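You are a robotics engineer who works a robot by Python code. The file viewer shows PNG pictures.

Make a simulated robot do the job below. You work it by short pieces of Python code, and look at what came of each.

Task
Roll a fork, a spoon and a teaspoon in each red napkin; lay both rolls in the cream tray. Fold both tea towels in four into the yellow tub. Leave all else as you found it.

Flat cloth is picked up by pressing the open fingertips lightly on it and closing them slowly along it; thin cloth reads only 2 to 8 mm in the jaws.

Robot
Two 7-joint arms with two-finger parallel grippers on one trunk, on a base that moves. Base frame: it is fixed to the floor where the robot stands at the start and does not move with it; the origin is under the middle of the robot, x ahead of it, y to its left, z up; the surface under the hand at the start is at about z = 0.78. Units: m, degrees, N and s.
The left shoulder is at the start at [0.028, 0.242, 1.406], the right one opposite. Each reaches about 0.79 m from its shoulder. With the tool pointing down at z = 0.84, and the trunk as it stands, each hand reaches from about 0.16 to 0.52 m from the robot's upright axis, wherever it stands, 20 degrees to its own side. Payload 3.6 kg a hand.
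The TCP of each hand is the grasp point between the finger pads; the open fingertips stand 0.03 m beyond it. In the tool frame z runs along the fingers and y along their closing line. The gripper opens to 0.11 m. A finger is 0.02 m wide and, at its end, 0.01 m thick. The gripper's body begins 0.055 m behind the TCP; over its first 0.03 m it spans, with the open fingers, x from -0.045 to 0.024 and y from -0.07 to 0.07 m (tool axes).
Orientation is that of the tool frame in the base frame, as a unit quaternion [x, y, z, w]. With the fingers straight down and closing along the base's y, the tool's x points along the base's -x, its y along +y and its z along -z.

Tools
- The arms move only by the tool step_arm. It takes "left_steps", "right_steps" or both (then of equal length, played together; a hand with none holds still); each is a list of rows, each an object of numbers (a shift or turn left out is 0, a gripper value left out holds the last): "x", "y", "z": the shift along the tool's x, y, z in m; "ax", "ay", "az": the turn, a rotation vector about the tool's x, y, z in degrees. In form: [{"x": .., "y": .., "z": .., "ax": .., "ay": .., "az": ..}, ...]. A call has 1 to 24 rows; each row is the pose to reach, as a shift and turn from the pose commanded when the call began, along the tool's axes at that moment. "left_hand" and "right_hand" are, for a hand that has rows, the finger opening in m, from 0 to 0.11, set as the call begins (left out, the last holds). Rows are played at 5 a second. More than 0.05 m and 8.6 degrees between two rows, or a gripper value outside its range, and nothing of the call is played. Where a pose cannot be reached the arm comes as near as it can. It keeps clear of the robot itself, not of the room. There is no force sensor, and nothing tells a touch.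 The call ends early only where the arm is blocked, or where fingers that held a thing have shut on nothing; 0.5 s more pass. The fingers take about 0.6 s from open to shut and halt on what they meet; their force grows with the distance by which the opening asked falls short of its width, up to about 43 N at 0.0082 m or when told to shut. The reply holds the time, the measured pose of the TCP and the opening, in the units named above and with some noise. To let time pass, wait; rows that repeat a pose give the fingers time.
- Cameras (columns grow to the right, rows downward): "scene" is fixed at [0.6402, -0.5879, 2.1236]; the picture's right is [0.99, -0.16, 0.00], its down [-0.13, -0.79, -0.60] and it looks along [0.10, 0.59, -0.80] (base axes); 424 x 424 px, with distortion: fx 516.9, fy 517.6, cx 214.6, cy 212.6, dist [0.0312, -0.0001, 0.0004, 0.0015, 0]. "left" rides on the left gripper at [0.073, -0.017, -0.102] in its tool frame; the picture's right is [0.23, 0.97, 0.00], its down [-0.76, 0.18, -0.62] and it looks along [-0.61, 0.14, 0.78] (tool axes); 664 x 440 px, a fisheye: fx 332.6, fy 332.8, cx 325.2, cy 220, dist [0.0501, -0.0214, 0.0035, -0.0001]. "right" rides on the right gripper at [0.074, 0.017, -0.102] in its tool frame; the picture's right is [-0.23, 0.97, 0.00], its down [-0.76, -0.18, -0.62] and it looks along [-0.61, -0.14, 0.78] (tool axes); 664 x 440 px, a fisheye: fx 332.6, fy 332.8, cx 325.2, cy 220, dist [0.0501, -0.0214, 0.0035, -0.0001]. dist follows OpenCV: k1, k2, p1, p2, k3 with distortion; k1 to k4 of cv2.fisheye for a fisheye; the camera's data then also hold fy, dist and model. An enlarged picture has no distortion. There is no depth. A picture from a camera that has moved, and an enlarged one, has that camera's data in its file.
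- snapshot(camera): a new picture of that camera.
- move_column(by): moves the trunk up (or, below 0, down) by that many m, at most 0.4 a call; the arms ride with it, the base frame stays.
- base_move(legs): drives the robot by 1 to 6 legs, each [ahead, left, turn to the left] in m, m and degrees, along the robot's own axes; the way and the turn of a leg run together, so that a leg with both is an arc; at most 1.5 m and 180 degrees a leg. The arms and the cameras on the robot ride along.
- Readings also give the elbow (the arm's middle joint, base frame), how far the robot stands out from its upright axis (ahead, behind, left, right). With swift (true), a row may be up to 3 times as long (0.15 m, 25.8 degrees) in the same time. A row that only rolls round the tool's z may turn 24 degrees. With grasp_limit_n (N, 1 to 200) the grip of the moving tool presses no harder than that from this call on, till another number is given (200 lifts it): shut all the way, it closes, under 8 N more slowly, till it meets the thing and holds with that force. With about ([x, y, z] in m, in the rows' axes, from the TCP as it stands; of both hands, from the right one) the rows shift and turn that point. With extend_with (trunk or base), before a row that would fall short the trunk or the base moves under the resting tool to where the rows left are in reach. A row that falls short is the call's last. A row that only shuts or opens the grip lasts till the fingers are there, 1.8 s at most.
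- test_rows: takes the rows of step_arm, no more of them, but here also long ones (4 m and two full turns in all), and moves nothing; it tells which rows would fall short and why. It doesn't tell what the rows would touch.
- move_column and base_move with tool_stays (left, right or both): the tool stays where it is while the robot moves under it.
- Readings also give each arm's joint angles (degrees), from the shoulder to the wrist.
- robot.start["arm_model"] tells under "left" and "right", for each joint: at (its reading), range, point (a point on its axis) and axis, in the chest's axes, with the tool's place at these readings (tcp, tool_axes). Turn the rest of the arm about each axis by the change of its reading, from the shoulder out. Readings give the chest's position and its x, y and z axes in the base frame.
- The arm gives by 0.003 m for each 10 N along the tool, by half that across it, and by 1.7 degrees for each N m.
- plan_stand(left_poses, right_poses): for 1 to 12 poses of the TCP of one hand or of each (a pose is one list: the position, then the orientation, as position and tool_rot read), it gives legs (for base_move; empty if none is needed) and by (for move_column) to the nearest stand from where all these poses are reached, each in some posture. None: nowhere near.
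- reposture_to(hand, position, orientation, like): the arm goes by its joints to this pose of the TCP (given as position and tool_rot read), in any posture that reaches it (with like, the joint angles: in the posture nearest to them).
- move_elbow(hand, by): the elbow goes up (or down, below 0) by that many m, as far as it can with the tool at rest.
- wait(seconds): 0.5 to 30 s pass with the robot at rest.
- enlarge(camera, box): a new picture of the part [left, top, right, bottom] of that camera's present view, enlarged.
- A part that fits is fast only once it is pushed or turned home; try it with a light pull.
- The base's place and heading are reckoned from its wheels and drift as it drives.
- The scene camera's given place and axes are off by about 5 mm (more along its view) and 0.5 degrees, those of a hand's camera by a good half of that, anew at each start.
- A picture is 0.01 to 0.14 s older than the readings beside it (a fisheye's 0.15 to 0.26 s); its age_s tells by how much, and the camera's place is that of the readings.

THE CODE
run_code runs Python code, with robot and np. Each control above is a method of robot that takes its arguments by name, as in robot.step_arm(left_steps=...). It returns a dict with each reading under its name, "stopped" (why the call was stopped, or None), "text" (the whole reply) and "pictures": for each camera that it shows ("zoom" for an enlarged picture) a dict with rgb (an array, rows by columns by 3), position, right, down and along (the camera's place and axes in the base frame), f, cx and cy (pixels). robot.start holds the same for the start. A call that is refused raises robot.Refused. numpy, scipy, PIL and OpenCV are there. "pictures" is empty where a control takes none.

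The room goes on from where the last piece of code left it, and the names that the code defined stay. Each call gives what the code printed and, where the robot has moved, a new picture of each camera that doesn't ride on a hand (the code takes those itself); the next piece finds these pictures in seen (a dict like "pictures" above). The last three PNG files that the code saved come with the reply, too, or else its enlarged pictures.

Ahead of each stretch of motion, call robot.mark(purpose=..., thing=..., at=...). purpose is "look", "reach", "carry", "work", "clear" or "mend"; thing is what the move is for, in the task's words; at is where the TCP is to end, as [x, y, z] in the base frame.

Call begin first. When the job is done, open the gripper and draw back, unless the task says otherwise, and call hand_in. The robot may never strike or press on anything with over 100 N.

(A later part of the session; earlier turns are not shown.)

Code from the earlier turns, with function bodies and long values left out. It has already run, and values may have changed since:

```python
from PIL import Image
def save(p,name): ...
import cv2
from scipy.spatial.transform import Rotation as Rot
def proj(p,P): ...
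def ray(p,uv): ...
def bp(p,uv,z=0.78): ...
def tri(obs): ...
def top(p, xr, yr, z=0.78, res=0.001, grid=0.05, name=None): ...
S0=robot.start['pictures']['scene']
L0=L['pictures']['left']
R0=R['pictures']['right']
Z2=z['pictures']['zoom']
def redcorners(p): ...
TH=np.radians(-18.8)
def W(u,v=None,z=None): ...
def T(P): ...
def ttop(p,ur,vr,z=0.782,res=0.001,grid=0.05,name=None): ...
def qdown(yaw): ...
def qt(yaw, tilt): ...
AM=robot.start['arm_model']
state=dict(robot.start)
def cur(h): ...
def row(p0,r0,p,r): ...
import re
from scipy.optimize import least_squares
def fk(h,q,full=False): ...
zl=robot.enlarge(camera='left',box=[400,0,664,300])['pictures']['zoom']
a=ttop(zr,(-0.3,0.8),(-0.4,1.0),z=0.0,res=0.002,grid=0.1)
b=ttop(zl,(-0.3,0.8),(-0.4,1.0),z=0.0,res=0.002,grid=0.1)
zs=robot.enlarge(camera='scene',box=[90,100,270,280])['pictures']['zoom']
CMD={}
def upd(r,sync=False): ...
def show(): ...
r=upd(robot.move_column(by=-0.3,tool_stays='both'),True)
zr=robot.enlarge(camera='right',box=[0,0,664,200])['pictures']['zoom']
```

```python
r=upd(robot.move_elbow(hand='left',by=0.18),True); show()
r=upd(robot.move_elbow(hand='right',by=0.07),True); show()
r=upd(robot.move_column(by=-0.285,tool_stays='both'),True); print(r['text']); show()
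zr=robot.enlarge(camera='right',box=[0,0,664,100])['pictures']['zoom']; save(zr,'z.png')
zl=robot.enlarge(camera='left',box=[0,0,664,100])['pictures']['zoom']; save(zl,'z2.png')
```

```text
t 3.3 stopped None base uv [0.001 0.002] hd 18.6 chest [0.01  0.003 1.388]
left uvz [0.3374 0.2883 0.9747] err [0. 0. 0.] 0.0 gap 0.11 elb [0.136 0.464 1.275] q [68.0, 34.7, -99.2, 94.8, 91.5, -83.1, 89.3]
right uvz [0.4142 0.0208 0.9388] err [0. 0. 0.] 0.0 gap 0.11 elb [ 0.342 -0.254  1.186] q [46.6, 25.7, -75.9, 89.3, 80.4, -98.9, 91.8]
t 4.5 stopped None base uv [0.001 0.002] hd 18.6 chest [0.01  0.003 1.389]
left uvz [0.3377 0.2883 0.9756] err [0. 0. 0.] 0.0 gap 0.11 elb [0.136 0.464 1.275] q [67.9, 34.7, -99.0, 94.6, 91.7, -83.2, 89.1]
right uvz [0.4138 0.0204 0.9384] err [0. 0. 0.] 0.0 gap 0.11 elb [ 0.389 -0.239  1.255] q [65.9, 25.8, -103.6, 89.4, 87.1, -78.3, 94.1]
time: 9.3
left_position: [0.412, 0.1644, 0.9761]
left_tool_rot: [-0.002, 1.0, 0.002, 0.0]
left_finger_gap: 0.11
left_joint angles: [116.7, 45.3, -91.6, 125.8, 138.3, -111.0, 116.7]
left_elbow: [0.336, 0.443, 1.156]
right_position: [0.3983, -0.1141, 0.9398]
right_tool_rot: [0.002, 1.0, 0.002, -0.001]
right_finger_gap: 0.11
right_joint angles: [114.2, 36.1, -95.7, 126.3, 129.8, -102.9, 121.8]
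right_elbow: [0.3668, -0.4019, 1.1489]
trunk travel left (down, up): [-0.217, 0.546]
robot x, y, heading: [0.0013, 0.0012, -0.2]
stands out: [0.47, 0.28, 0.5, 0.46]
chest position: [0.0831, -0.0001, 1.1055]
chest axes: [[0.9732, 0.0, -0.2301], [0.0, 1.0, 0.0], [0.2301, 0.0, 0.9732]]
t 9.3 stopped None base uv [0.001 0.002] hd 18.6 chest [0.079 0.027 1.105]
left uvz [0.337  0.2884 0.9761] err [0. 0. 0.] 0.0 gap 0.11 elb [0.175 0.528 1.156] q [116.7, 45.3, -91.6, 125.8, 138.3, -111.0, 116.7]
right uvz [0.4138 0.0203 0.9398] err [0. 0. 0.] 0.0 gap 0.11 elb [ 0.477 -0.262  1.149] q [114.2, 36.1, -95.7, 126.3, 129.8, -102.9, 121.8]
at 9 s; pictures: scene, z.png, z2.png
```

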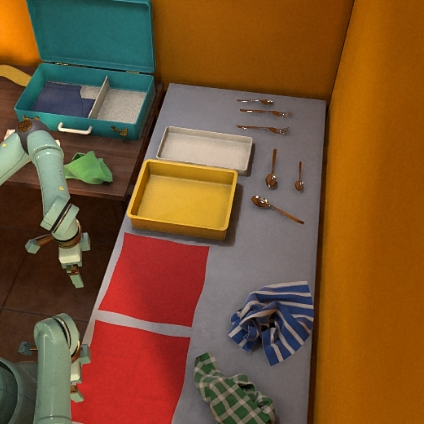

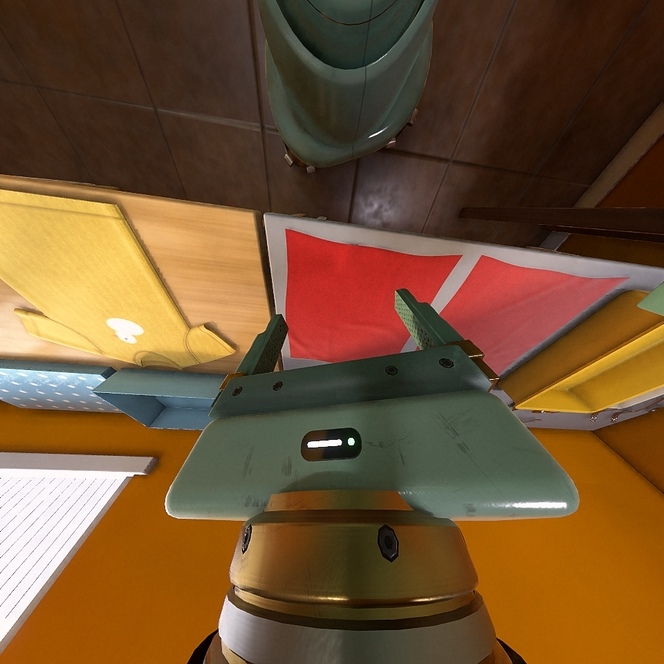

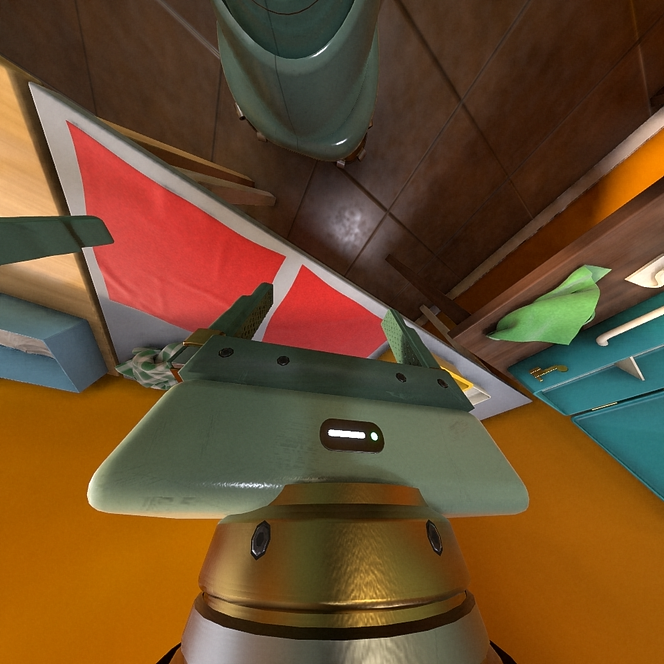

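```python
ZA=robot.enlarge(camera='scene',box=[228,80,298,150])['pictures']['zoom']
ZB=robot.enlarge(camera='scene',box=[235,142,320,227])['pictures']['zoom']
a=ttop(ZA,(0.6,0.88),(0.98,1.26),z=0.787,res=0.0004,grid=0.02,name='t.png')
b=ttop(ZB,(0.7,0.96),(0.6,0.98),z=0.787,res=0.0004,grid=0.02,name='t2.png')
Image.fromarray(np.hstack([ZA['rgb'],ZB['rgb']])).resize((1696,848),Image.LANCZOS).save('z.png')
# tub and tray heights
print(T(bp(zs,(101,301),0.782)),T(bp(zs,(316,331),0.782)))
for z in(0.84,0.85,0.86,0.87): print(z,T(bp(zs,[(92,275),(318,306),(343,167),(133,140)],z)).round(3).tolist())
for z in(0.80,0.81,0.82): print(z,T(bp(zs,[(158,137),(368,167),(381,90),(182,62)],z)).round(3).tolist())
print(T(bp(zs,(366,180),0.782)))
```

```text
[0.38451534 0.53564522 0.782     ] [0.67709676 0.53566123 0.782     ]
0.84 [[0.38, 0.536, 0.84], [0.679, 0.536, 0.84], [0.677, 0.776, 0.84], [0.375, 0.777, 0.84]]
0.85 [[0.383, 0.529, 0.85], [0.68, 0.529, 0.85], [0.678, 0.767, 0.85], [0.378, 0.768, 0.85]]
0.86 [[0.386, 0.522, 0.86], [0.681, 0.522, 0.86], [0.679, 0.758, 0.86], [0.381, 0.759, 0.86]]
0.87 [[0.39, 0.515, 0.87], [0.682, 0.515, 0.87], [0.68, 0.749, 0.87], [0.385, 0.75, 0.87]]
0.8 [[0.397, 0.824, 0.8], [0.709, 0.817, 0.8], [0.708, 0.974, 0.8], [0.397, 0.983, 0.8]]
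0.81 [[0.4, 0.815, 0.81], [0.709, 0.808, 0.81], [0.709, 0.964, 0.81], [0.4, 0.973, 0.81]]
0.82 [[0.403, 0.806, 0.82], [0.71, 0.799, 0.82], [0.71, 0.954, 0.82], [0.403, 0.963, 0.82]]
[0.70801647 0.80714589 0.782     ]
at 9 s; pictures: t.png, t2.png, z.png
```

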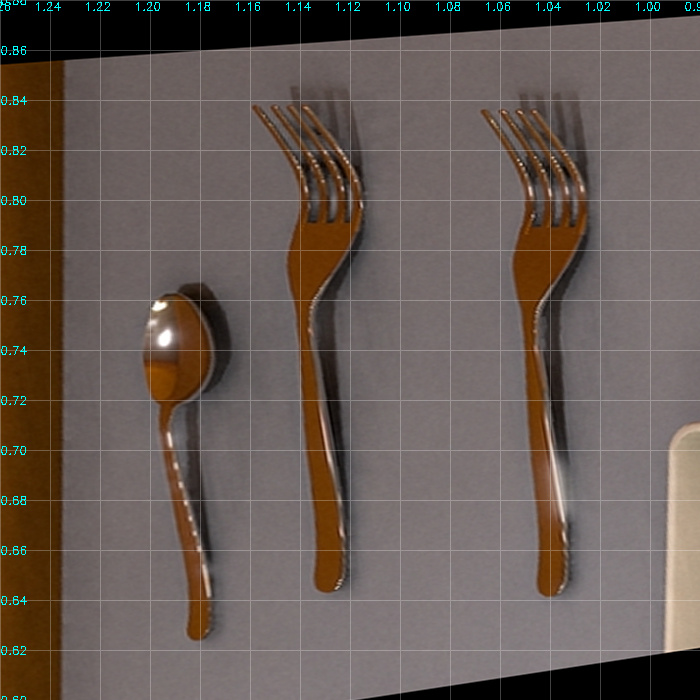

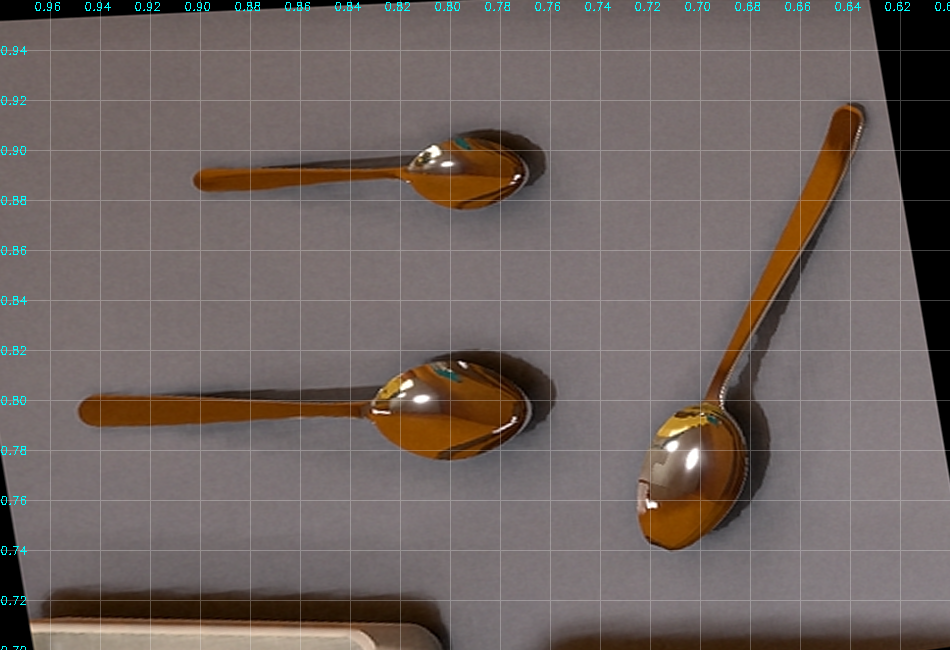

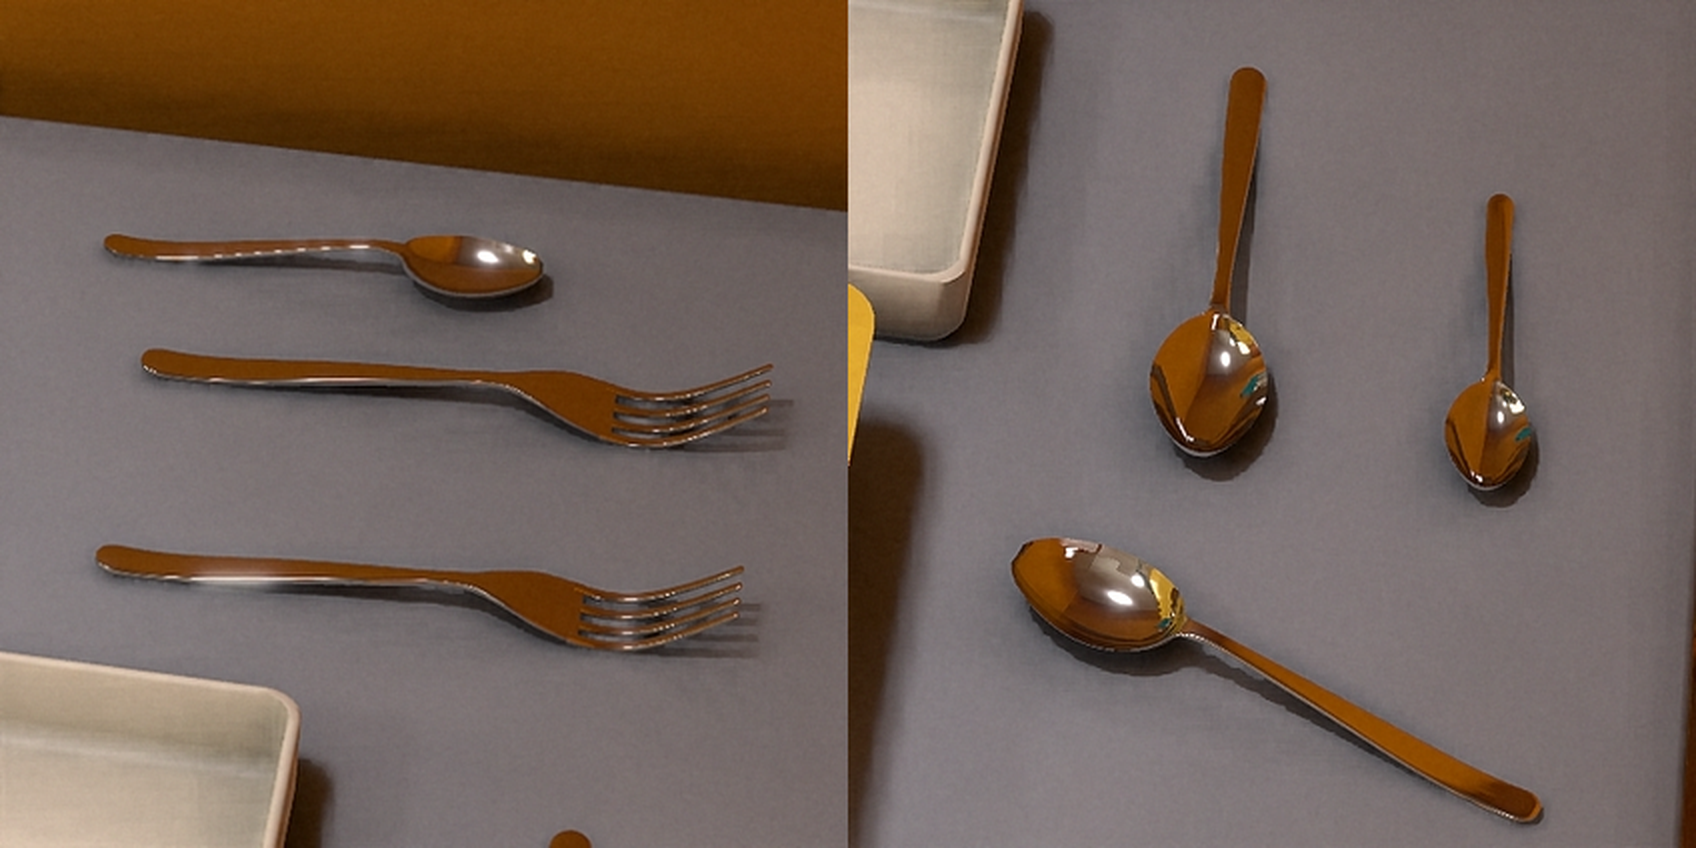

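```python
def O(yaw,tilt=0,side=0):
    # orientation given in the TABLE frame: yaw about z, tilt = fingers lean toward yaw direction, side = lean to the left
    return Rot.from_euler('z',yaw+np.degrees(TH),degrees=True)*Rot.from_euler('y',-tilt,degrees=True)*Rot.from_euler('x',side,degrees=True)*Rot.from_quat([0,1,0,0])
def chest_now(): return np.array(state['chest position']),np.array(state['chest axes']).T
def chest_at(u,v,hd,z=1.1055):
    xs=np.interp(z,[0.9,1.0,1.1055,1.39,1.4065],[0.17,0.125,0.0818,0.0084,0.007]); pt=np.interp(z,[0.9,1.0,1.1055,1.39,1.4065],[0.46,0.34,0.232,0.0264,0.0223])
    Rz=Rot.from_euler('z',hd+np.degrees(TH),degrees=True)
    return W(u,v,0)+Rz.apply([xs,0,z]),(Rz*Rot.from_euler('y',pt)).as_matrix()
def ik(h,ch,P,R,q0,ez=None,wq=0.0002):
    cp,cR=ch; Pc=cR.T@(np.array(P)-cp); Rc=cR.T@R.as_matrix(); rg=np.array(AM[h]['range']); q0=np.clip(np.array(q0,float),rg[:,0]+1.01,rg[:,1]-1.01)
    def f(q):
        p,A,pts=fk(h,q,True); o=[*(p-Pc)*10,*Rot.from_matrix(A@Rc.T).as_rotvec()*2,*((q-q0)*wq)]
        if ez is not None: o.append(((cR@pts[3]+cp)[2]-ez)*0.3)
        return o
    s=least_squares(f,q0,bounds=(rg[:,0]+1,rg[:,1]-1),x_scale=50)
    p,A,pts=fk(h,s.x,True)
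    return s.x,np.linalg.norm(p-Pc),np.degrees(Rot.from_matrix(A@Rc.T).magnitude()),pts@cR.T+cp
def chk(h,ch,seq,q0=None,ez=None,n=4):
    q=np.array(state[h+'_joint angles'] if q0 is None else q0); prev=None
    for nm,P,ang in seq:
        P=np.array(P,float);ang=np.array(list(ang)+[0]*(3-len(ang)),float)
        if prev is not None:
            for t in np.linspace(0,1,n+1)[1:-1]:
                q,*_=ik(h,ch,W(prev[0]+(P-prev[0])*t),O(*(prev[1]+(ang-prev[1])*t)),q,ez)
        q,e,a,pts=ik(h,ch,W(P),O(*ang),q,ez); prev=(P,ang)
        print('%-8s'%nm,'err %.3f %.1f'%(e,a),'d %.3f'%np.linalg.norm(pts[5]-pts[1]),'q',q.round(0),'elb',T(pts[3]).round(2))
    return q
ch=chest_at(0.22,0.39,0)
seq=[('start',(0.63,0.554,0.976),(0,0)),
('sp2',(0.822,0.685,0.81),(-18-0,0)),('B',(0.57,0.37,0.82),(70,0)),
]
chk('left',ch,seq)
seq=[('start',(0.63,0.554,0.976),(0,0)),
('sp2',(0.822,0.685,0.81),(-108+90,0)),
('sp1',(0.797,0.85,0.81),(-90,15)),('A',(0.56,0.08,0.82),(-90,15)),
('f2',(0.74,1.04,0.805),(0,30)),('B',(0.56,0.37,0.82),(-90,30)),
('f1',(0.74,1.13,0.805),(20,45)),('A',(0.56,0.08,0.82),(-70,45)),
('t1',(0.69,1.18,0.805),(20,45)),('A',(0.56,0.08,0.82),(-70,45)),
('t2',(0.89,0.83,0.805),(65,35)),('B',(0.56,0.37,0.82),(65,35)),
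]
chk('left',ch,seq,ez=1.1)
```

```text
start    err 0.000 0.0 d 0.325 q [ 116.   45.  -92.  126.  138. -111.  117.] elb [0.55 0.83 1.16]
sp2      err 0.000 0.0 d 0.514 q [  88.   41.  -84.   74.  111. -100.   46.] elb [0.57 0.82 1.04]
B        err 0.000 0.0 d 0.373 q [ 143.  -20. -139.  115.  132.  -28.  171.] elb [0.56 0.5  1.27]
start    err 0.000 0.0 d 0.325 q [ 103.   44.  -76.  126.  142. -126.  127.] elb [0.56 0.83 1.11]
sp2      err 0.000 0.0 d 0.514 q [ 104.   40. -111.   74.  120.  -83.   39.] elb [0.58 0.81 1.09]
sp1      err 0.000 0.0 d 0.557 q [ 105.   54. -119.   56.  146.  -82.  -73.] elb [0.53 0.87 1.09]
A        err 0.039 9.8 d 0.508 q [ 79. -22. -90.  76.  86. -81.  31.] elb [0.57 0.49 0.99]
f2       err 0.000 0.0 d 0.538 q [ 105.   79. -121.   65.  129.  -42.  -16.] elb [0.4  0.93 1.09]
B        err 0.000 0.0 d 0.314 q [ 105.   22. -117.  128.   72.  -47.   40.] elb [0.62 0.72 1.1 ]
f1       err 0.000 0.0 d 0.563 q [  92.   78. -115.   53.  141.  -20.  -26.] elb [0.41 0.93 1.07]
A        err 0.001 0.1 d 0.489 q [  80.  -22. -101.   83.   52.  -61.   67.] elb [0.57 0.49 0.99]
t1       err 0.000 0.0 d 0.581 q [ 70.  80. -90.  42. 158. -31. -44.] elb [0.39 0.93 1.06]
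A        err 0.010 9.3 d 0.481 q [  48.  -22.  -83.   85.  163.   79. -171.] elb [0.48 0.49 0.87]
t2       err 0.000 0.0 d 0.551 q [  67.   31.  -42.   59.  163.  106. -136.] elb [0.56 0.78 0.96]
B        err 0.027 9.8 d 0.410 q [  80.   -6. -100.  106.  163.  163.  -80.] elb [0.6  0.57 0.98]
at 9 s; pictures: none, as the robot has not moved
```

```python
seq=[('start',(0.63,0.5,0.976),(-12,0)),
('sp1',(0.797,0.85,0.81),(-90,0)),('B',(0.55,0.37,0.82),(-90,0)),
('sp2',(0.822,0.685,0.81),(-200,20)),('mid',(0.65,0.4,0.9),(-140,20)),('A',(0.55,0.09,0.82),(-90,20)),
('f2',(0.74,1.04,0.805),(0,25)),('B',(0.55,0.37,0.82),(-90,25)),
('f1',(0.74,1.13,0.805),(20,42)),('A',(0.55,0.08,0.82),(-70,42)),
('t1',(0.69,1.18,0.805),(22,45)),('A',(0.55,0.08,0.82),(-68,45)),
('t2',(0.89,0.83,0.805),(-90,-15)),('B',(0.55,0.37,0.82),(-90,-15)),
]
for st in [(0.225,0.41,-12),(0.225,0.42,-22)]:
    print(st); chk('left',chest_at(*st),seq,ez=1.13)
```

```text
(0.225, 0.41, -12)
start    err 0.000 0.0 d 0.293 q [ 111.   48.  -84.  133.  141. -117.  125.] elb [0.64 0.79 1.13]
sp1      err 0.000 0.0 d 0.490 q [ 125.   74. -138.   83.  122.  -76.  -53.] elb [0.54 0.89 1.12]
B        err 0.000 0.0 d 0.324 q [ 111.   11. -116.  126.  104.  -78.   59.] elb [0.68 0.6  1.13]
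sp2      err 0.000 0.0 d 0.523 q [ 113.   44. -132.   71.  143.  -95. -141.] elb [0.65 0.77 1.12]
mid      err 0.000 0.0 d 0.375 q [ 111.   36. -104.  114.  131.  -79.  -33.] elb [0.67 0.72 1.13]
A        err 0.000 0.0 d 0.513 q [  99.  -22. -105.   75.  100.  -67.   41.] elb [0.62 0.43 1.07]
f2       err 0.000 0.0 d 0.518 q [ 79.  98. -96.  73. 127. -45. -13.] elb [0.42 0.94 1.11]
B        err 0.000 0.0 d 0.271 q [ 112.   24. -125.  138.   64.  -53.   64.] elb [0.68 0.67 1.13]
f1       err 0.000 0.0 d 0.545 q [  83.   97. -111.   62.  147.  -19.  -30.] elb [0.42 0.93 1.1 ]
A        err 0.000 0.0 d 0.468 q [ 105.  -22. -118.   89.   57.  -52.   97.] elb [0.62 0.43 1.1 ]
t1       err 0.000 0.0 d 0.563 q [  61.   97. -106.   53.   14.   25.   91.] elb [0.43 0.93 1.1 ]
A        err 0.000 0.0 d 0.463 q [ 104.  -22. -118.   91.   51.  -55.  104.] elb [0.62 0.43 1.09]
t2       err 0.000 0.0 d 0.551 q [ 114.   50. -140.   59.  125.  -75.  -51.] elb [0.63 0.8  1.12]
B        err 0.000 0.0 d 0.365 q [ 111.    3. -115.  117.  122.  -92.   60.] elb [0.68 0.55 1.13]
(0.225, 0.42, -22)
start    err 0.000 0.0 d 0.254 q [ 113.   62.  -85.  142.  143. -117.  129.] elb [0.66 0.79 1.13]
sp1      err 0.000 0.0 d 0.469 q [ 68.  95. -77.  89. 116. -81. -51.] elb [0.53 0.89 1.11]
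B        err 0.000 0.0 d 0.290 q [ 111.   20. -118.  134.  100.  -79.   68.] elb [0.72 0.57 1.13]
sp2      err 0.000 0.0 d 0.490 q [ 119.   62. -136.   82.  137.  -95. -137.] elb [0.66 0.79 1.13]
mid      err 0.000 0.0 d 0.335 q [ 114.   49. -107.  124.  128.  -77.  -28.] elb [0.7  0.73 1.13]
A        err 0.000 0.0 d 0.484 q [ 111.  -15. -117.   84.  103.  -52.   48.] elb [0.64 0.4  1.13]
f2       err 0.000 0.0 d 0.516 q [  89.  112. -110.   73.  133.  -44.  -21.] elb [0.44 0.92 1.11]
B        err 0.007 1.3 d 0.247 q [ 112.   33. -129.  143.   59.  -56.   73.] elb [0.72 0.64 1.13]
f1       err 0.000 0.0 d 0.547 q [  49.  104. -107.   61.   38.   25.   79.] elb [0.49 0.91 1.13]
A        err 0.000 0.0 d 0.441 q [ 112.  -16. -123.   97.   54.  -53.  113.] elb [0.64 0.39 1.13]
t1       err 0.000 0.0 d 0.570 q [  92.  109. -137.   49.   13.   31.   87.] elb [0.45 0.92 1.1 ]
A        err 0.000 0.0 d 0.437 q [ 112.  -17. -125.   98.   50.  -56.  121.] elb [0.63 0.39 1.13]
t2       err 0.000 0.0 d 0.524 q [ 124.   68. -145.   70.  117.  -76.  -46.] elb [0.64 0.82 1.12]
B        err 0.000 0.0 d 0.333 q [ 111.   12. -117.  124.  119.  -90.   67.] elb [0.71 0.53 1.13]
at 9 s; pictures: none, as the robot has not moved
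```

```python
def base_uv():
    xy=state['robot x, y, heading']; return np.r_[T([xy[0],xy[1],0])[:2],xy[2]-np.degrees(TH)]
def leg_to(u,v,hd):
    b=base_uv(); d=np.array([u,v])-b[:2]; a=np.radians(b[2]); d=np.array([[np.cos(a),np.sin(a)],[-np.sin(a),np.cos(a)]])@d
    th=np.radians(hd-b[2])
    if abs(th)>1e-3:
        V=np.array([[np.sin(th),-(1-np.cos(th))],[1-np.cos(th),np.sin(th)]])/th; d=np.linalg.solve(V,d)
    return [float(d[0]),float(d[1]),float(np.degrees(th))]
robot.mark(purpose='reach',thing='spoon',at=W(0.797,0.85,0.812).tolist())
lg=leg_to(0.14,0.29,-15); print(lg)
r=upd(robot.base_move(legs=[lg]),True); show(); print(r['pictures'].keys())
zr=robot.enlarge(camera='right',box=[0,0,664,100])['pictures']['zoom']; save(zr,'z.png')
zl=robot.enlarge(camera='left',box=[0,0,664,100])['pictures']['zoom']; save(zl,'z2.png')
```

```text
[0.1502920145643258, 0.2880414453283548, -33.6]
t 12.2 stopped None base uv [0.138 0.29 ] hd -15.1 chest [0.217 0.271 1.105]
left uvz [0.5775 0.3447 0.9751] err [0. 0. 0.] 0.0 gap 0.11 elb [0.576 0.633 1.155] q [116.6, 45.3, -91.7, 125.8, 138.2, -111.0, 116.7]
right uvz [0.4918 0.0794 0.939 ] err [0. 0. 0.] 0.0 gap 0.11 elb [ 0.387 -0.191  1.149] q [114.1, 36.0, -95.7, 126.3, 129.7, -102.9, 121.8]
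dict_keys([])
at 12 s; pictures: scene, z.png, z2.png
```

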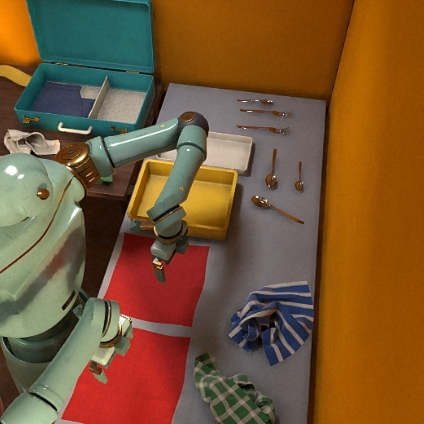

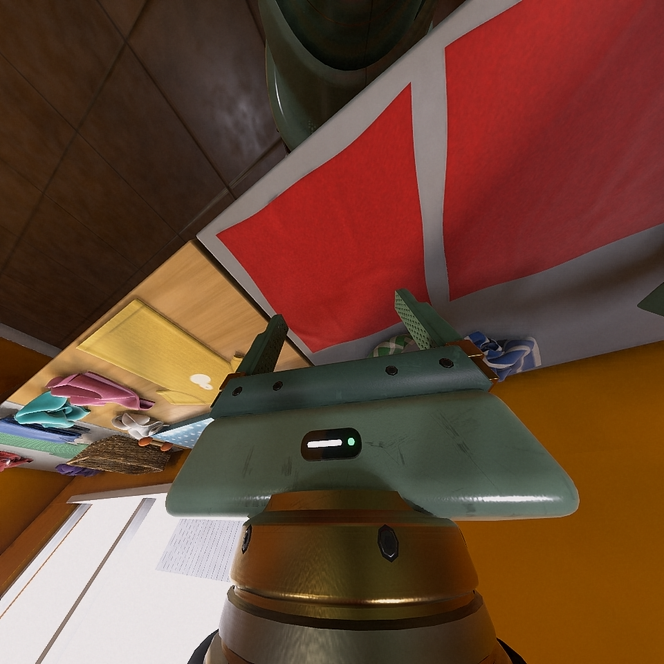

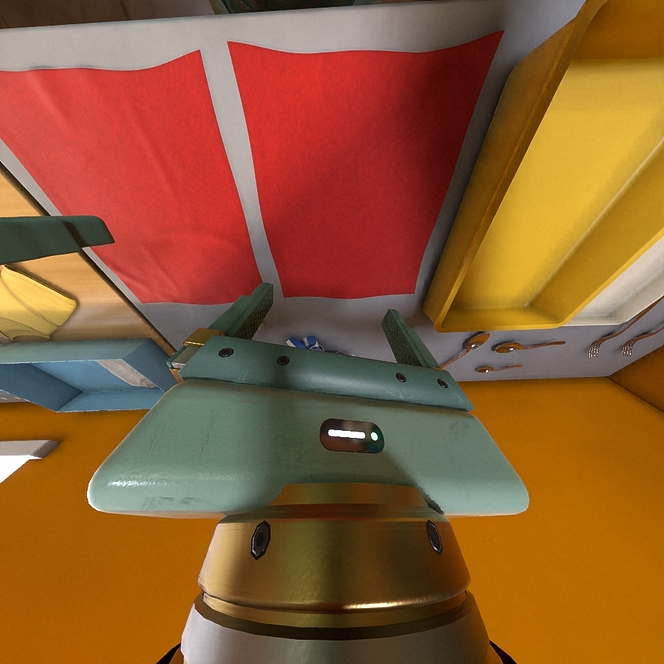

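```python
def onv(p,uv,v):
    d=T(ray(p,uv)[0]);o=T(p['position']);return (o+d*(v-o[1])/d[1]).round(3)
zs2=robot.enlarge(camera='scene',box=[0,264,160,424])['pictures']['zoom']; save(zs2,'z.png')
for uv in [(82,295),(72,320),(60,350),(50,370)]: print(uv,onv(S0,uv,0.28))
print('left cam', T(bp(zl,[(228,42),(503,30),(415,293),(283,297),(200,50)],0.783)).round(3))
print('right cam', T(bp(zr,[(445,47),(450,301),(411,82),(217,235),(312,352)],0.783)).round(3))
print('scene', T(bp(Z2,[(120,187),(175,27),(352,56),(315,223),(115,207),(44,412)],0.783)).round(3))
print('L0',T(bp(L0,[(270,81),(238,68)],0.783)).round(3),'R0',T(bp(R0,[(576,95),(551,89),(236,32),(240,277)],0.783)).round(3))
```

```text
(82, 295) [0.302 0.28  0.786]
(72, 320) [0.228 0.28  0.594]
(60, 350) [0.116 0.28  0.302]
(50, 370) [0.012 0.28  0.051]
left cam [[0.371 0.249 0.783]
 [0.373 0.514 0.783]
 [0.641 0.512 0.783]
 [0.641 0.242 0.783]
 [0.374 0.219 0.783]]
right cam [[ 0.374  0.255  0.783]
 [ 0.645  0.244  0.783]
 [ 0.378  0.225  0.783]
 [ 0.373 -0.042  0.783]
 [ 0.636 -0.052  0.783]]
scene [[ 0.36   0.244  0.783]
 [ 0.363  0.514  0.783]
 [ 0.636  0.506  0.783]
 [ 0.633  0.237  0.783]
 [ 0.362  0.215  0.783]
 [ 0.358 -0.056  0.783]]
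L0 [[0.363 0.247 0.783]
 [0.367 0.216 0.783]] R0 [[ 0.375  0.249  0.783]
 [ 0.377  0.218  0.783]
 [ 0.371 -0.049  0.783]
 [ 0.638 -0.059  0.783]]
at 12 s; pictures: z.png
```

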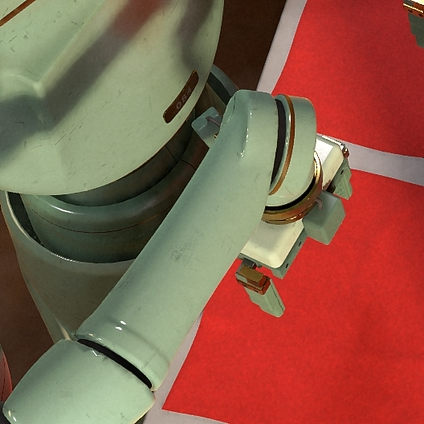

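```python
from scipy.spatial.transform import Slerp
def interp(a,b,t):
    return a[0]+(b[0]-a[0])*t, Rot.from_rotvec((b[1]*a[1].inv()).as_rotvec()*t)*a[1]
def build(left=None,right=None,step=0.045,astep=8.0):
    # waypoints: (uvz, Rot[, step]) ; both lists of the same length
    wp={h:w for h,w in(('left',left),('right',right)) if w}
    n=len(next(iter(wp.values()))); out={h:[] for h in wp}; prev={h:CMD[h] for h in wp}
    for i in range(n):
        k=1; tg={}
        for h in wp:
            w=wp[h][i]; tg[h]=(W(w[0]),w[1]); st=w[2] if len(w)>2 else step
            k=max(k,int(np.ceil(np.linalg.norm(tg[h][0]-prev[h][0])/st-1e-6)),int(np.ceil(np.degrees((tg[h][1]*prev[h][1].inv()).magnitude())/astep-1e-6)))
        for h in wp:
            out[h]+=[interp(prev[h],tg[h],(j+1)/k) for j in range(k)]; prev[h]=tg[h]
    return out
def play(out,lh=None,rh=None,test=False,quiet=False,**kw):
    n=len(next(iter(out.values()))); nc=int(np.ceil(n/24)); sz=int(np.ceil(n/nc))
    if test:
        idx=np.unique(np.linspace(0,n-1,min(n,24)).round().astype(int))
        r=robot.test_rows(**{h+'_steps':[row(*CMD[h],*out[h][i]) for i in idx] for h in out}); print(n,'rows;',r['text']); return r
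    for s in range(0,n,sz):
        a={h+'_steps':[row(*CMD[h],*p) for p in out[h][s:s+sz]] for h in out}
        if s==0:
            if lh is not None:a['left_hand']=lh
            if rh is not None:a['right_hand']=rh
        r=upd(robot.step_arm(**a,**kw))
        for h in out: CMD[h]=out[h][s:s+sz][-1]
        odd=[l for l in r['text'].split('\n') if not re.match(r'(time|left_|right_|trunk travel|robot x|stands out|chest )',l)]
        if r['stopped'] or odd:
            print('!!',r['stopped'],odd); show()
            for h in out: CMD[h]=cur(h)
            raise RuntimeError('call ended short')
    if not quiet: show()
    return r
def move(left=None,right=None,lh=None,rh=None,step=0.045,astep=8.0,**kw): return play(build(left,right,step,astep),lh,rh,**kw)
def here(h): return T(CMD[h][0]),CMD[h][1]
def snap(c): return robot.snapshot(camera=c)['pictures'][c]
def zoom(c,box): return robot.enlarge(camera=c,box=[int(b) for b in box])['pictures']['zoom']
def zoomat(c,uvz,half,p=None):
    p=p or snap(c); x,y=proj(p,W(uvz)); H,Wd=p['rgb'].shape[:2]
    x=np.clip(x,half,Wd-half);y=np.clip(y,half,H-half)
    return zoom(c,[x-half,y-half,x+half,y+half])
tg=((0.27,-0.25,0.95),O(80,32))
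print(chk('right',chest_now(),[('now',here('right')[0],(-15,0)),('park',tg[0],(80,32))]))
move(right=[tg],test=True)
robot.mark(purpose='clear',thing='right napkin',at=W(tg[0]).tolist())
move(right=[tg])
Rp=snap('right'); save(Rp,'r.png')
```

```text
now      err 0.000 0.0 d 0.324 q [ 114.   36.  -96.  126.  130. -103.  122.] elb [ 0.39 -0.19  1.15]
park     err 0.000 0.0 d 0.391 q [ 104.  115.  -89.  110.  163. -120.  -56.] elb [-0.01 -0.22  1.1 ]
[ 104.49936766  115.47425076  -88.8569479   110.44379258  162.99999997
 -120.10293155  -56.41829132]
13 rows; right hand would fall short: row 5, 6 (row 5: joint 4 at its end (1 is at the shoulder); short by 0.021 m and 5.0 degrees; another posture of the arm reaches the last pose; with extend_with the robot looks for a place from which the rows are in reach)
!! None ['right hand out of reach, approached as far as the arm can: row 5 (row 5: joint 4 at its end (1 is at the shoulder); short by 0.021 m and 5.0 degrees)', "right joints allow a turn about the tool's z of: [100.0, -280.0]"]
t 13.8 stopped None base uv [0.138 0.291] hd -15.1 chest [0.217 0.271 1.105]
left uvz [0.5772 0.3445 0.9753] err [-0.3 -0.2  0.2] 0.0 gap 0.11 elb [0.576 0.633 1.155] q [116.6, 45.3, -91.7, 125.8, 138.2, -111.0, 116.7]
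right uvz [ 0.4197 -0.0317  0.9426] err [149.7 218.3  -7.4] 66.2 gap 0.11 elb [ 0.205 -0.279  1.106] q [104.0, 74.3, -83.5, 143.9, 125.1, -98.9, 69.4]
Traceback (most recent call last):
  File "code17", line 48, in <module>
    move(right=[tg])
    ~~~~^^^^^^^^^^^^
  File "code17", line 36, in move
    def move(left=None,right=None,lh=None,rh=None,step=0.045,astep=8.0,**kw): return play(build(left,right,step,astep),lh,rh,**kw)
                                                                                     ~~~~^^^^^^^^^^^^^^^^^^^^^^^^^^^^^^^^^^^^^^^^^
  File "code17", line 33, in play
    raise RuntimeError('call ended short')
RuntimeError: call ended short
at 14 s; pictures: scene
```

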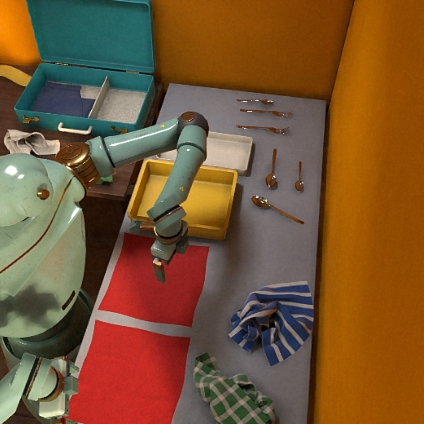

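```python
def move(left=None,right=None,lh=None,rh=None,step=0.045,astep=8.0,test=False,**kw):
    out=build(left,right,step,astep); n=len(next(iter(out.values())))
    idx=np.unique(np.linspace(0,n-1,min(n,24)).round().astype(int))
    r=robot.test_rows(**{h+'_steps':[row(*CMD[h],*out[h][i]) for i in idx] for h in out})
    if test: print(n,'rows;',r['text']); return 'every row' in r['text']
    if 'fall short' in r['text']: raise RuntimeError('not played: '+r['text'])
    return play(out,lh,rh,**kw)
wp=[((0.40,-0.17,0.95),O(45,20)),((0.33,-0.27,0.95),O(80,30))]
robot.mark(purpose='clear',thing='right napkin',at=W(wp[-1][0]).tolist())
move(right=wp)
Rp=snap('right'); save(Rp,'r.png'); zr=zoom('right',[0,0,664,440]); save(zr,'z.png')
```

```text
!! None ["right joints allow a turn about the tool's z of: [250.0, -130.0]"]
t 16.0 stopped None base uv [0.138 0.291] hd -15.1 chest [0.217 0.271 1.106]
left uvz [0.5774 0.3445 0.9752] err [-0.1 -0.3  0.1] 0.0 gap 0.11 elb [0.576 0.633 1.155] q [116.5, 45.3, -91.7, 125.8, 138.1, -110.9, 116.7]
right uvz [ 0.3302 -0.2702  0.9499] err [ 0.2 -0.2 -0.1] 0.4 gap 0.11 elb [ 0.046 -0.254  1.106] q [100.4, 104.1, -85.5, 102.4, 160.2, -116.5, -56.3]
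Traceback (most recent call last):
  File "code18", line 11, in <module>
    move(right=wp)
    ~~~~^^^^^^^^^^
  File "code18", line 8, in move
    return play(out,lh,rh,**kw)
  File "code17", line 33, in play
    raise RuntimeError('call ended short')
RuntimeError: call ended short
at 16 s; pictures: scene
```

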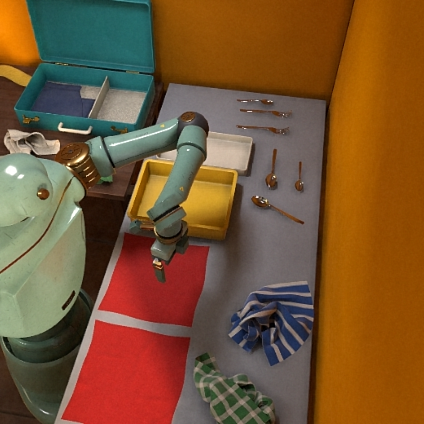

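```python
def play(out,lh=None,rh=None,quiet=False,**kw):
    n=len(next(iter(out.values()))); nc=int(np.ceil(n/24)); sz=int(np.ceil(n/nc))
    for s in range(0,n,sz):
        a={h+'_steps':[row(*CMD[h],*p) for p in out[h][s:s+sz]] for h in out}
        if s==0:
            if lh is not None:a['left_hand']=lh
            if rh is not None:a['right_hand']=rh
        r=upd(robot.step_arm(**a,**kw))
        for h in out: CMD[h]=out[h][s:s+sz][-1]
        odd=[l for l in r['text'].split('\n') if not re.match(r'(time|left_|right_|trunk travel|robot x|stands out|chest |left joints allow|right joints allow)',l)]
        if odd: print('note:',odd)
        if r['stopped'] or any('out of reach' in l or 'block' in l for l in odd):
            print('!!',r['stopped']); show()
            for h in out: CMD[h]=cur(h)
            raise RuntimeError('call ended short')
    if not quiet: show()
    return r
CMD['right']=(W(0.33,-0.27,0.95),O(80,30))
Rp=snap('right'); save(Rp,'r.png'); zr=zoom('right',[364,0,664,300]); save(zr,'z.png')
for a in [(20,35),(22,42)]:
    r=robot.plan_stand(left_poses=[[*W(0.69,1.18,0.805),*O(*a).as_quat()]]); print(r['legs'],r['by'])
    if r['legs']:
        b=base_uv(); c,s_=np.cos(np.radians(b[2])),np.sin(np.radians(b[2])); l=r['legs'][0]; print(b[0]+c*l[0]-s_*l[1],b[1]+s_*l[0]+c*l[1],b[2]+sum(x[2] for x in r['legs']))
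```

```text
[[0.075, 0.15, 0.0]] 0.0
0.24972663975768014 0.41583435951960285 -15.099999999999998
[[0.075, 0.15, 0.0]] 0.0
0.24972663975768014 0.41583435951960285 -15.099999999999998
at 16 s; pictures: scene, r.png, z.png
```

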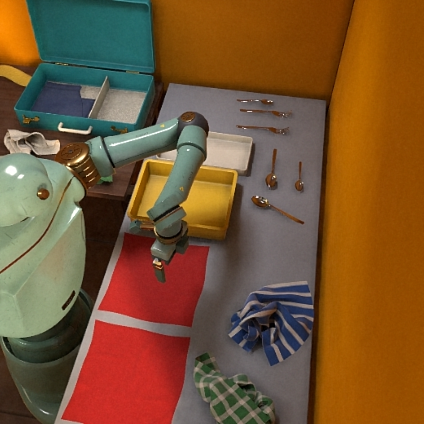

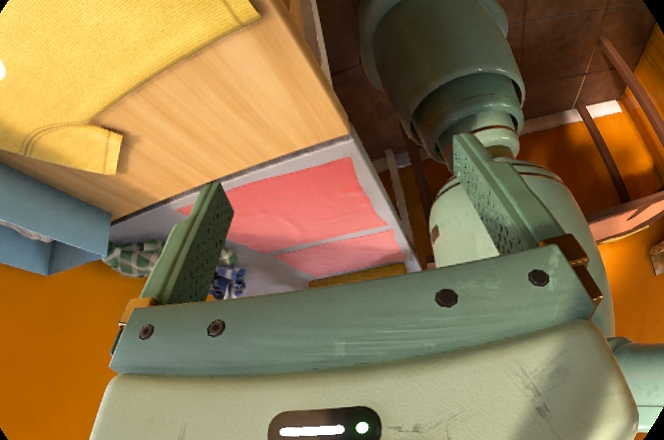

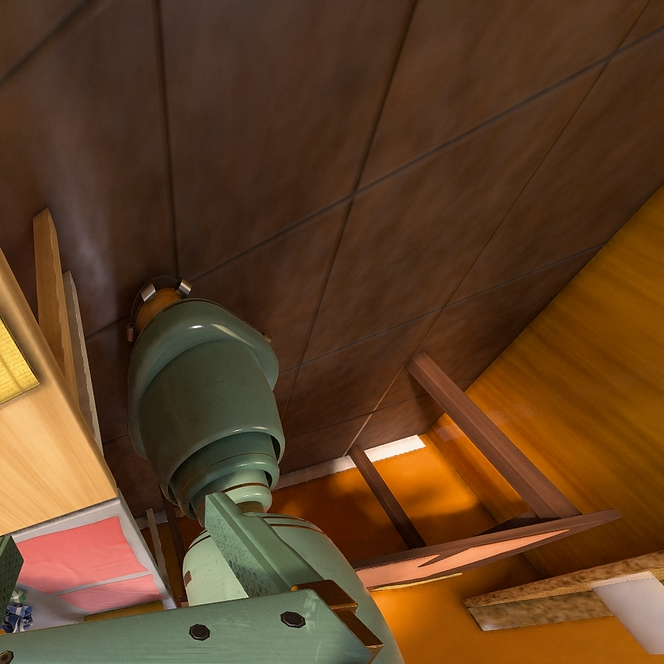

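```python
b=base_uv(); a=np.radians(b[2]); fw=np.array([np.cos(a),np.sin(a),0]); lf=np.array([-np.sin(a),np.cos(a),0]); b3=np.array([b[0],b[1],0])
def sag(p,uv,off=0):
    d=T(ray(p,uv)[0]);o=T(p['position'])-b3; X=o+d*(off-o@lf)/(d@lf); return np.array([X@fw,X[2]]).round(3)
for uv in [(435,262),(429,230),(432,205),(441,186),(455,174),(447,163),(428,152),(412,132),(395,105),(376,70)]: print(uv,sag(Rp,uv))
X,e=tri([(Rp,(435,233)),(S0,(69,299))]); print(T(X),e,(T(X)-b3)@fw)
print('table edge',T(bp(Rp,[(354,128),(385,195),(415,262)],0.782)).round(3))
```

```text
(435, 262) [0.165 0.876]
(429, 230) [0.163 0.812]
(432, 205) [0.145 0.762]
(441, 186) [0.116 0.723]
(455, 174) [0.078 0.7  ]
(447, 163) [0.088 0.672]
(428, 152) [0.122 0.639]
(412, 132) [0.144 0.582]
(395, 105) [0.165 0.5  ]
(376, 70) [0.185 0.376]
[0.28487303 0.24487972 0.82208925] [0.0009418631233652151, 0.0009418631233652422] 0.15346733095038514
table edge [[ 0.345 -0.089  0.782]
 [ 0.35   0.104  0.782]
 [ 0.362  0.652  0.782]]
at 16 s; pictures: none, as the robot has not moved
```

```python
seq=[('start',(0.607,0.465,0.976),(-15,0)),
('sp1',(0.80,0.85,0.81),(-90,0)),('B',(0.555,0.37,0.82),(-90,0)),
('sp2',(0.825,0.685,0.81),(-200,12)),('mid',(0.65,0.4,0.9),(-140,12)),('A',(0.555,0.09,0.82),(-90,12)),
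('f2',(0.74,1.04,0.805),(5,25)),('B',(0.555,0.37,0.82),(-85,25)),
('f1',(0.735,1.13,0.805),(18,40)),('A',(0.555,0.08,0.82),(-72,40)),
('t1',(0.69,1.18,0.805),(22,42)),('A',(0.555,0.08,0.82),(-68,42)),
('t2',(0.893,0.83,0.805),(-90,-10,12)),('B',(0.555,0.37,0.82),(-90,-10,12)),
]
chk('left',chest_at(0.168,0.41,-15),seq,ez=1.1)
print(T(O(-90,0,10).apply([0,0,1])))
```

```text
start    err 0.000 0.0 d 0.325 q [ 103.   45.  -76.  126.  142. -126.  126.] elb [0.61 0.75 1.11]
sp1      err 0.000 0.0 d 0.536 q [ 102.   71. -109.   66.  123.  -85.  -57.] elb [0.52 0.86 1.09]
B        err 0.000 0.0 d 0.348 q [ 105.   23. -110.  121.  106.  -86.   49.] elb [0.64 0.63 1.1 ]
sp2      err 0.000 0.0 d 0.547 q [ 105.   47. -116.   61.  134.  -97. -145.] elb [0.61 0.76 1.09]
mid      err 0.000 0.0 d 0.402 q [104.  37. -94. 108. 128. -96. -27.] elb [0.63 0.71 1.1 ]
A        err 0.000 0.0 d 0.547 q [ 102.  -22. -109.   61.  117.  -72.   28.] elb [0.56 0.41 1.09]
f2       err 0.000 0.0 d 0.546 q [  99.   93. -114.   61.  127.  -49.   -8.] elb [0.42 0.92 1.09]
B        err 0.000 0.0 d 0.297 q [ 105.   36. -117.  132.   73.  -57.   51.] elb [0.63 0.71 1.1 ]
f1       err 0.000 0.1 d 0.576 q [  77.   89. -108.   45.  163.  -29.  -37.] elb [0.43 0.91 1.08]
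A        err 0.000 0.0 d 0.481 q [ 105.  -14. -118.   85.   63.  -44.   81.] elb [0.59 0.44 1.1 ]
t1       err 0.000 0.0 d 0.591 q [  95.   87. -146.   34.    7.   35.  103.] elb [0.44 0.91 1.07]
A        err 0.000 0.0 d 0.477 q [ 106.  -15. -119.   86.   58.  -47.   92.] elb [0.59 0.44 1.1 ]
t2       err 0.000 0.0 d 0.567 q [ 105.   55. -122.   51.  116.  -67.  -60.] elb [0.58 0.8  1.09]
B        err 0.000 0.0 d 0.351 q [ 105.   13. -111.  120.  109. -104.   65.] elb [0.64 0.58 1.1 ]
[ 1.73648178e-01  1.65122812e-17 -9.84807753e-01]
at 16 s; pictures: none, as the robot has not moved
```

```python
robot.mark(purpose='reach',thing='spoon',at=W(0.80,0.85,0.812).tolist())
r=upd(robot.base_move(legs=[leg_to(0.168,0.413,-13.5)]),True); show()
Rp=snap('right'); save(Rp,'r.png')
wp=[((0.72,0.72,0.965),O(-55,0)),((0.80,0.85,0.89),O(-90,0))]
move(left=wp,lh=0.04)
Lp=snap('left'); save(Lp,'l.png')
ttop(Lp,(0.7,0.96),(0.66,1.0),z=0.79,res=0.0004,grid=0.02,name='t.png')
```

```text
t 17.6 stopped None base uv [0.166 0.416] hd -13.6 chest [0.247 0.398 1.106]
left uvz [0.606  0.4795 0.9753] err [0. 0. 0.] 0.0 gap 0.11 elb [0.598 0.768 1.156] q [116.5, 45.3, -91.7, 125.8, 138.1, -110.9, 116.7]
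right uvz [ 0.3744 -0.1411  0.9508] err [0. 0. 0.] 0.0 gap 0.11 elb [ 0.09  -0.132  1.106] q [100.4, 104.0, -85.3, 102.4, 160.1, -116.5, -55.9]
t 20.3 stopped None base uv [0.166 0.416] hd -13.6 chest [0.247 0.397 1.106]
left uvz [0.7991 0.8499 0.8914] err [-0.9 -0.1  1.4] 0.3 gap 0.0399 elb [0.51  0.878 1.077] q [87.6, 71.6, -71.7, 69.9, 120.6, -111.4, -42.7]
right uvz [ 0.374  -0.1416  0.9505] err [-0.4 -0.6 -0.3] 0.1 gap 0.11 elb [ 0.09  -0.132  1.106] q [100.4, 104.0, -85.4, 102.4, 160.1, -116.5, -56.0]
at 20 s; pictures: scene, r.png, l.png, t.png
```

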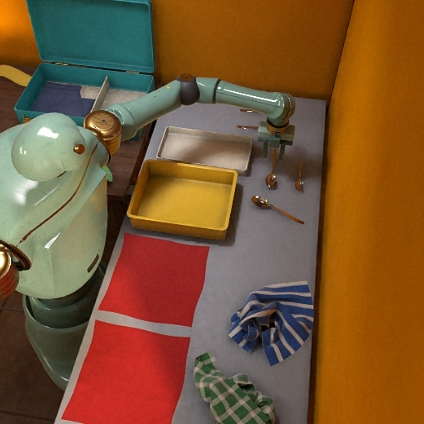

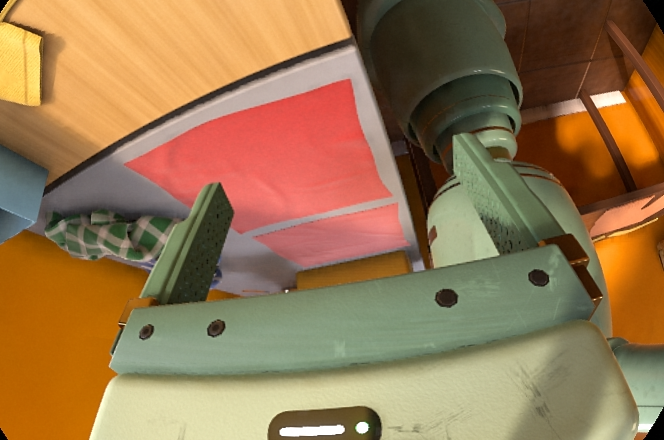

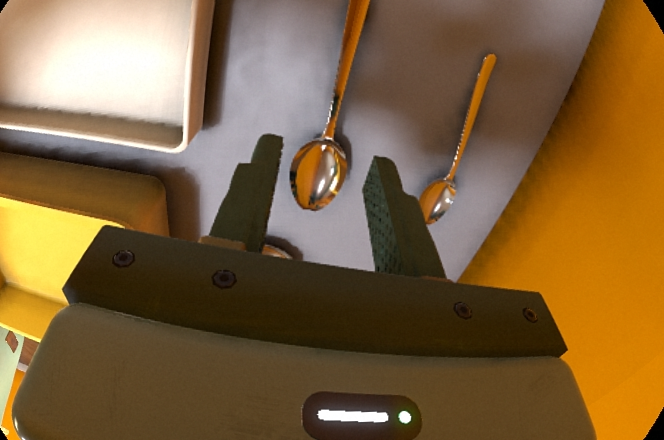

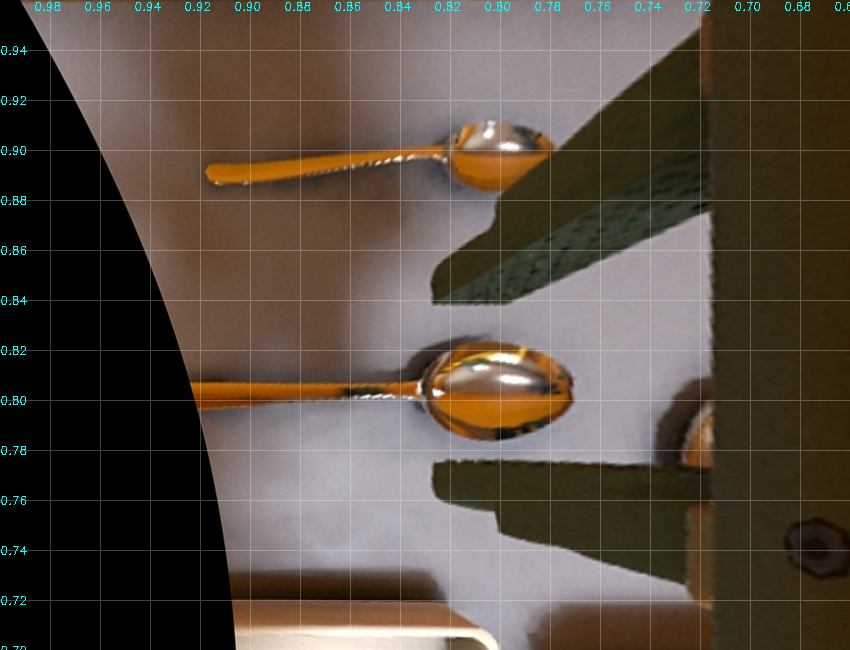

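```python
def tipmarks(h,p,gap=None):
    P,Rr=cur(h); g=(gap or state[h+'_finger_gap'])/2
    pts=[P+Rr.apply([x,s*g,z]) for s in(-1,1) for x in(-0.01,0.01) for z in(0.03,0.0)]
    im=p['rgb'].copy()
    for uv in proj(p,np.array(pts)): cv2.circle(im,(int(round(uv[0])),int(round(uv[1]))),3,(255,0,255),1)
    return im
zl=zoom('left',[240,90,420,270]); Image.fromarray(tipmarks('left',zl)).save('z.png')
print(T(tri([(Lp,(492,55)),(ZB,(650-424,97))])[0]),tri([(Lp,(492,55)),(ZB,(750-424,97))]))
print(T(tri([(Lp,(492,55)),(ZB,(750-424,97))])[0]))
```

```text
[0.84705387 0.90261046 0.80517732] (array([1.1397799 , 0.5783432 , 0.77771008]), [0.004764487302762142, 0.0047644873027621795])
[0.89259163 0.91480013 0.77771008]
at 20 s; pictures: z.png
```

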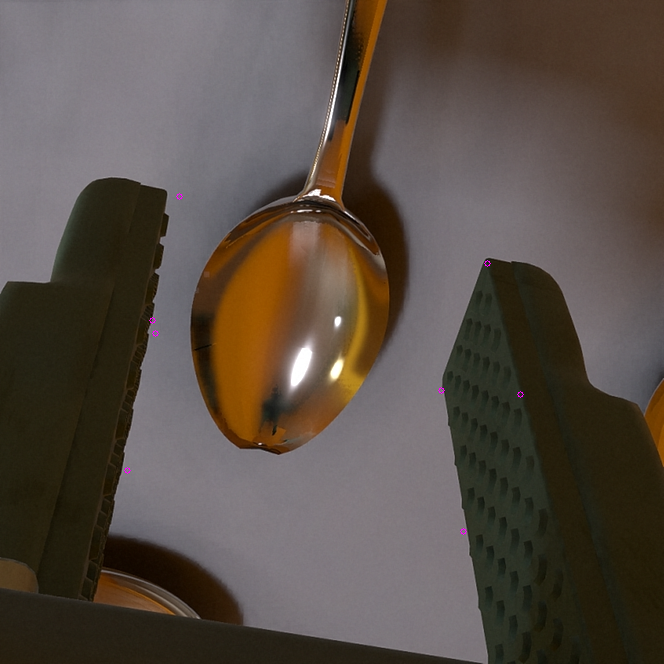

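```python
move(left=[((0.802,0.857,0.835),O(-90),0.03),((0.802,0.857,0.815),O(-90),0.012)])
Lq=snap('left'); save(Lq,'l.png')
ttop(Lq,(0.7,0.96),(0.66,1.0),z=0.79,res=0.0004,grid=0.02,name='t.png')
zl2=zoom('left',[240,90,420,270]); Image.fromarray(tipmarks('left',zl2)).save('z.png')
```

```text
t 21.6 stopped None base uv [0.166 0.416] hd -13.6 chest [0.247 0.397 1.106]
left uvz [0.8026 0.8565 0.8157] err [ 0.6 -0.5  0.7] 0.2 gap 0.0399 elb [0.515 0.869 1.051] q [78.2, 68.7, -71.6, 64.5, 113.9, -97.7, -51.8]
right uvz [ 0.3743 -0.1415  0.9504] err [-0.2 -0.5 -0.4] 0.1 gap 0.11 elb [ 0.09  -0.132  1.106] q [100.4, 104.0, -85.4, 102.4, 160.1, -116.5, -55.9]
at 22 s; pictures: scene, l.png, t.png, z.png
```

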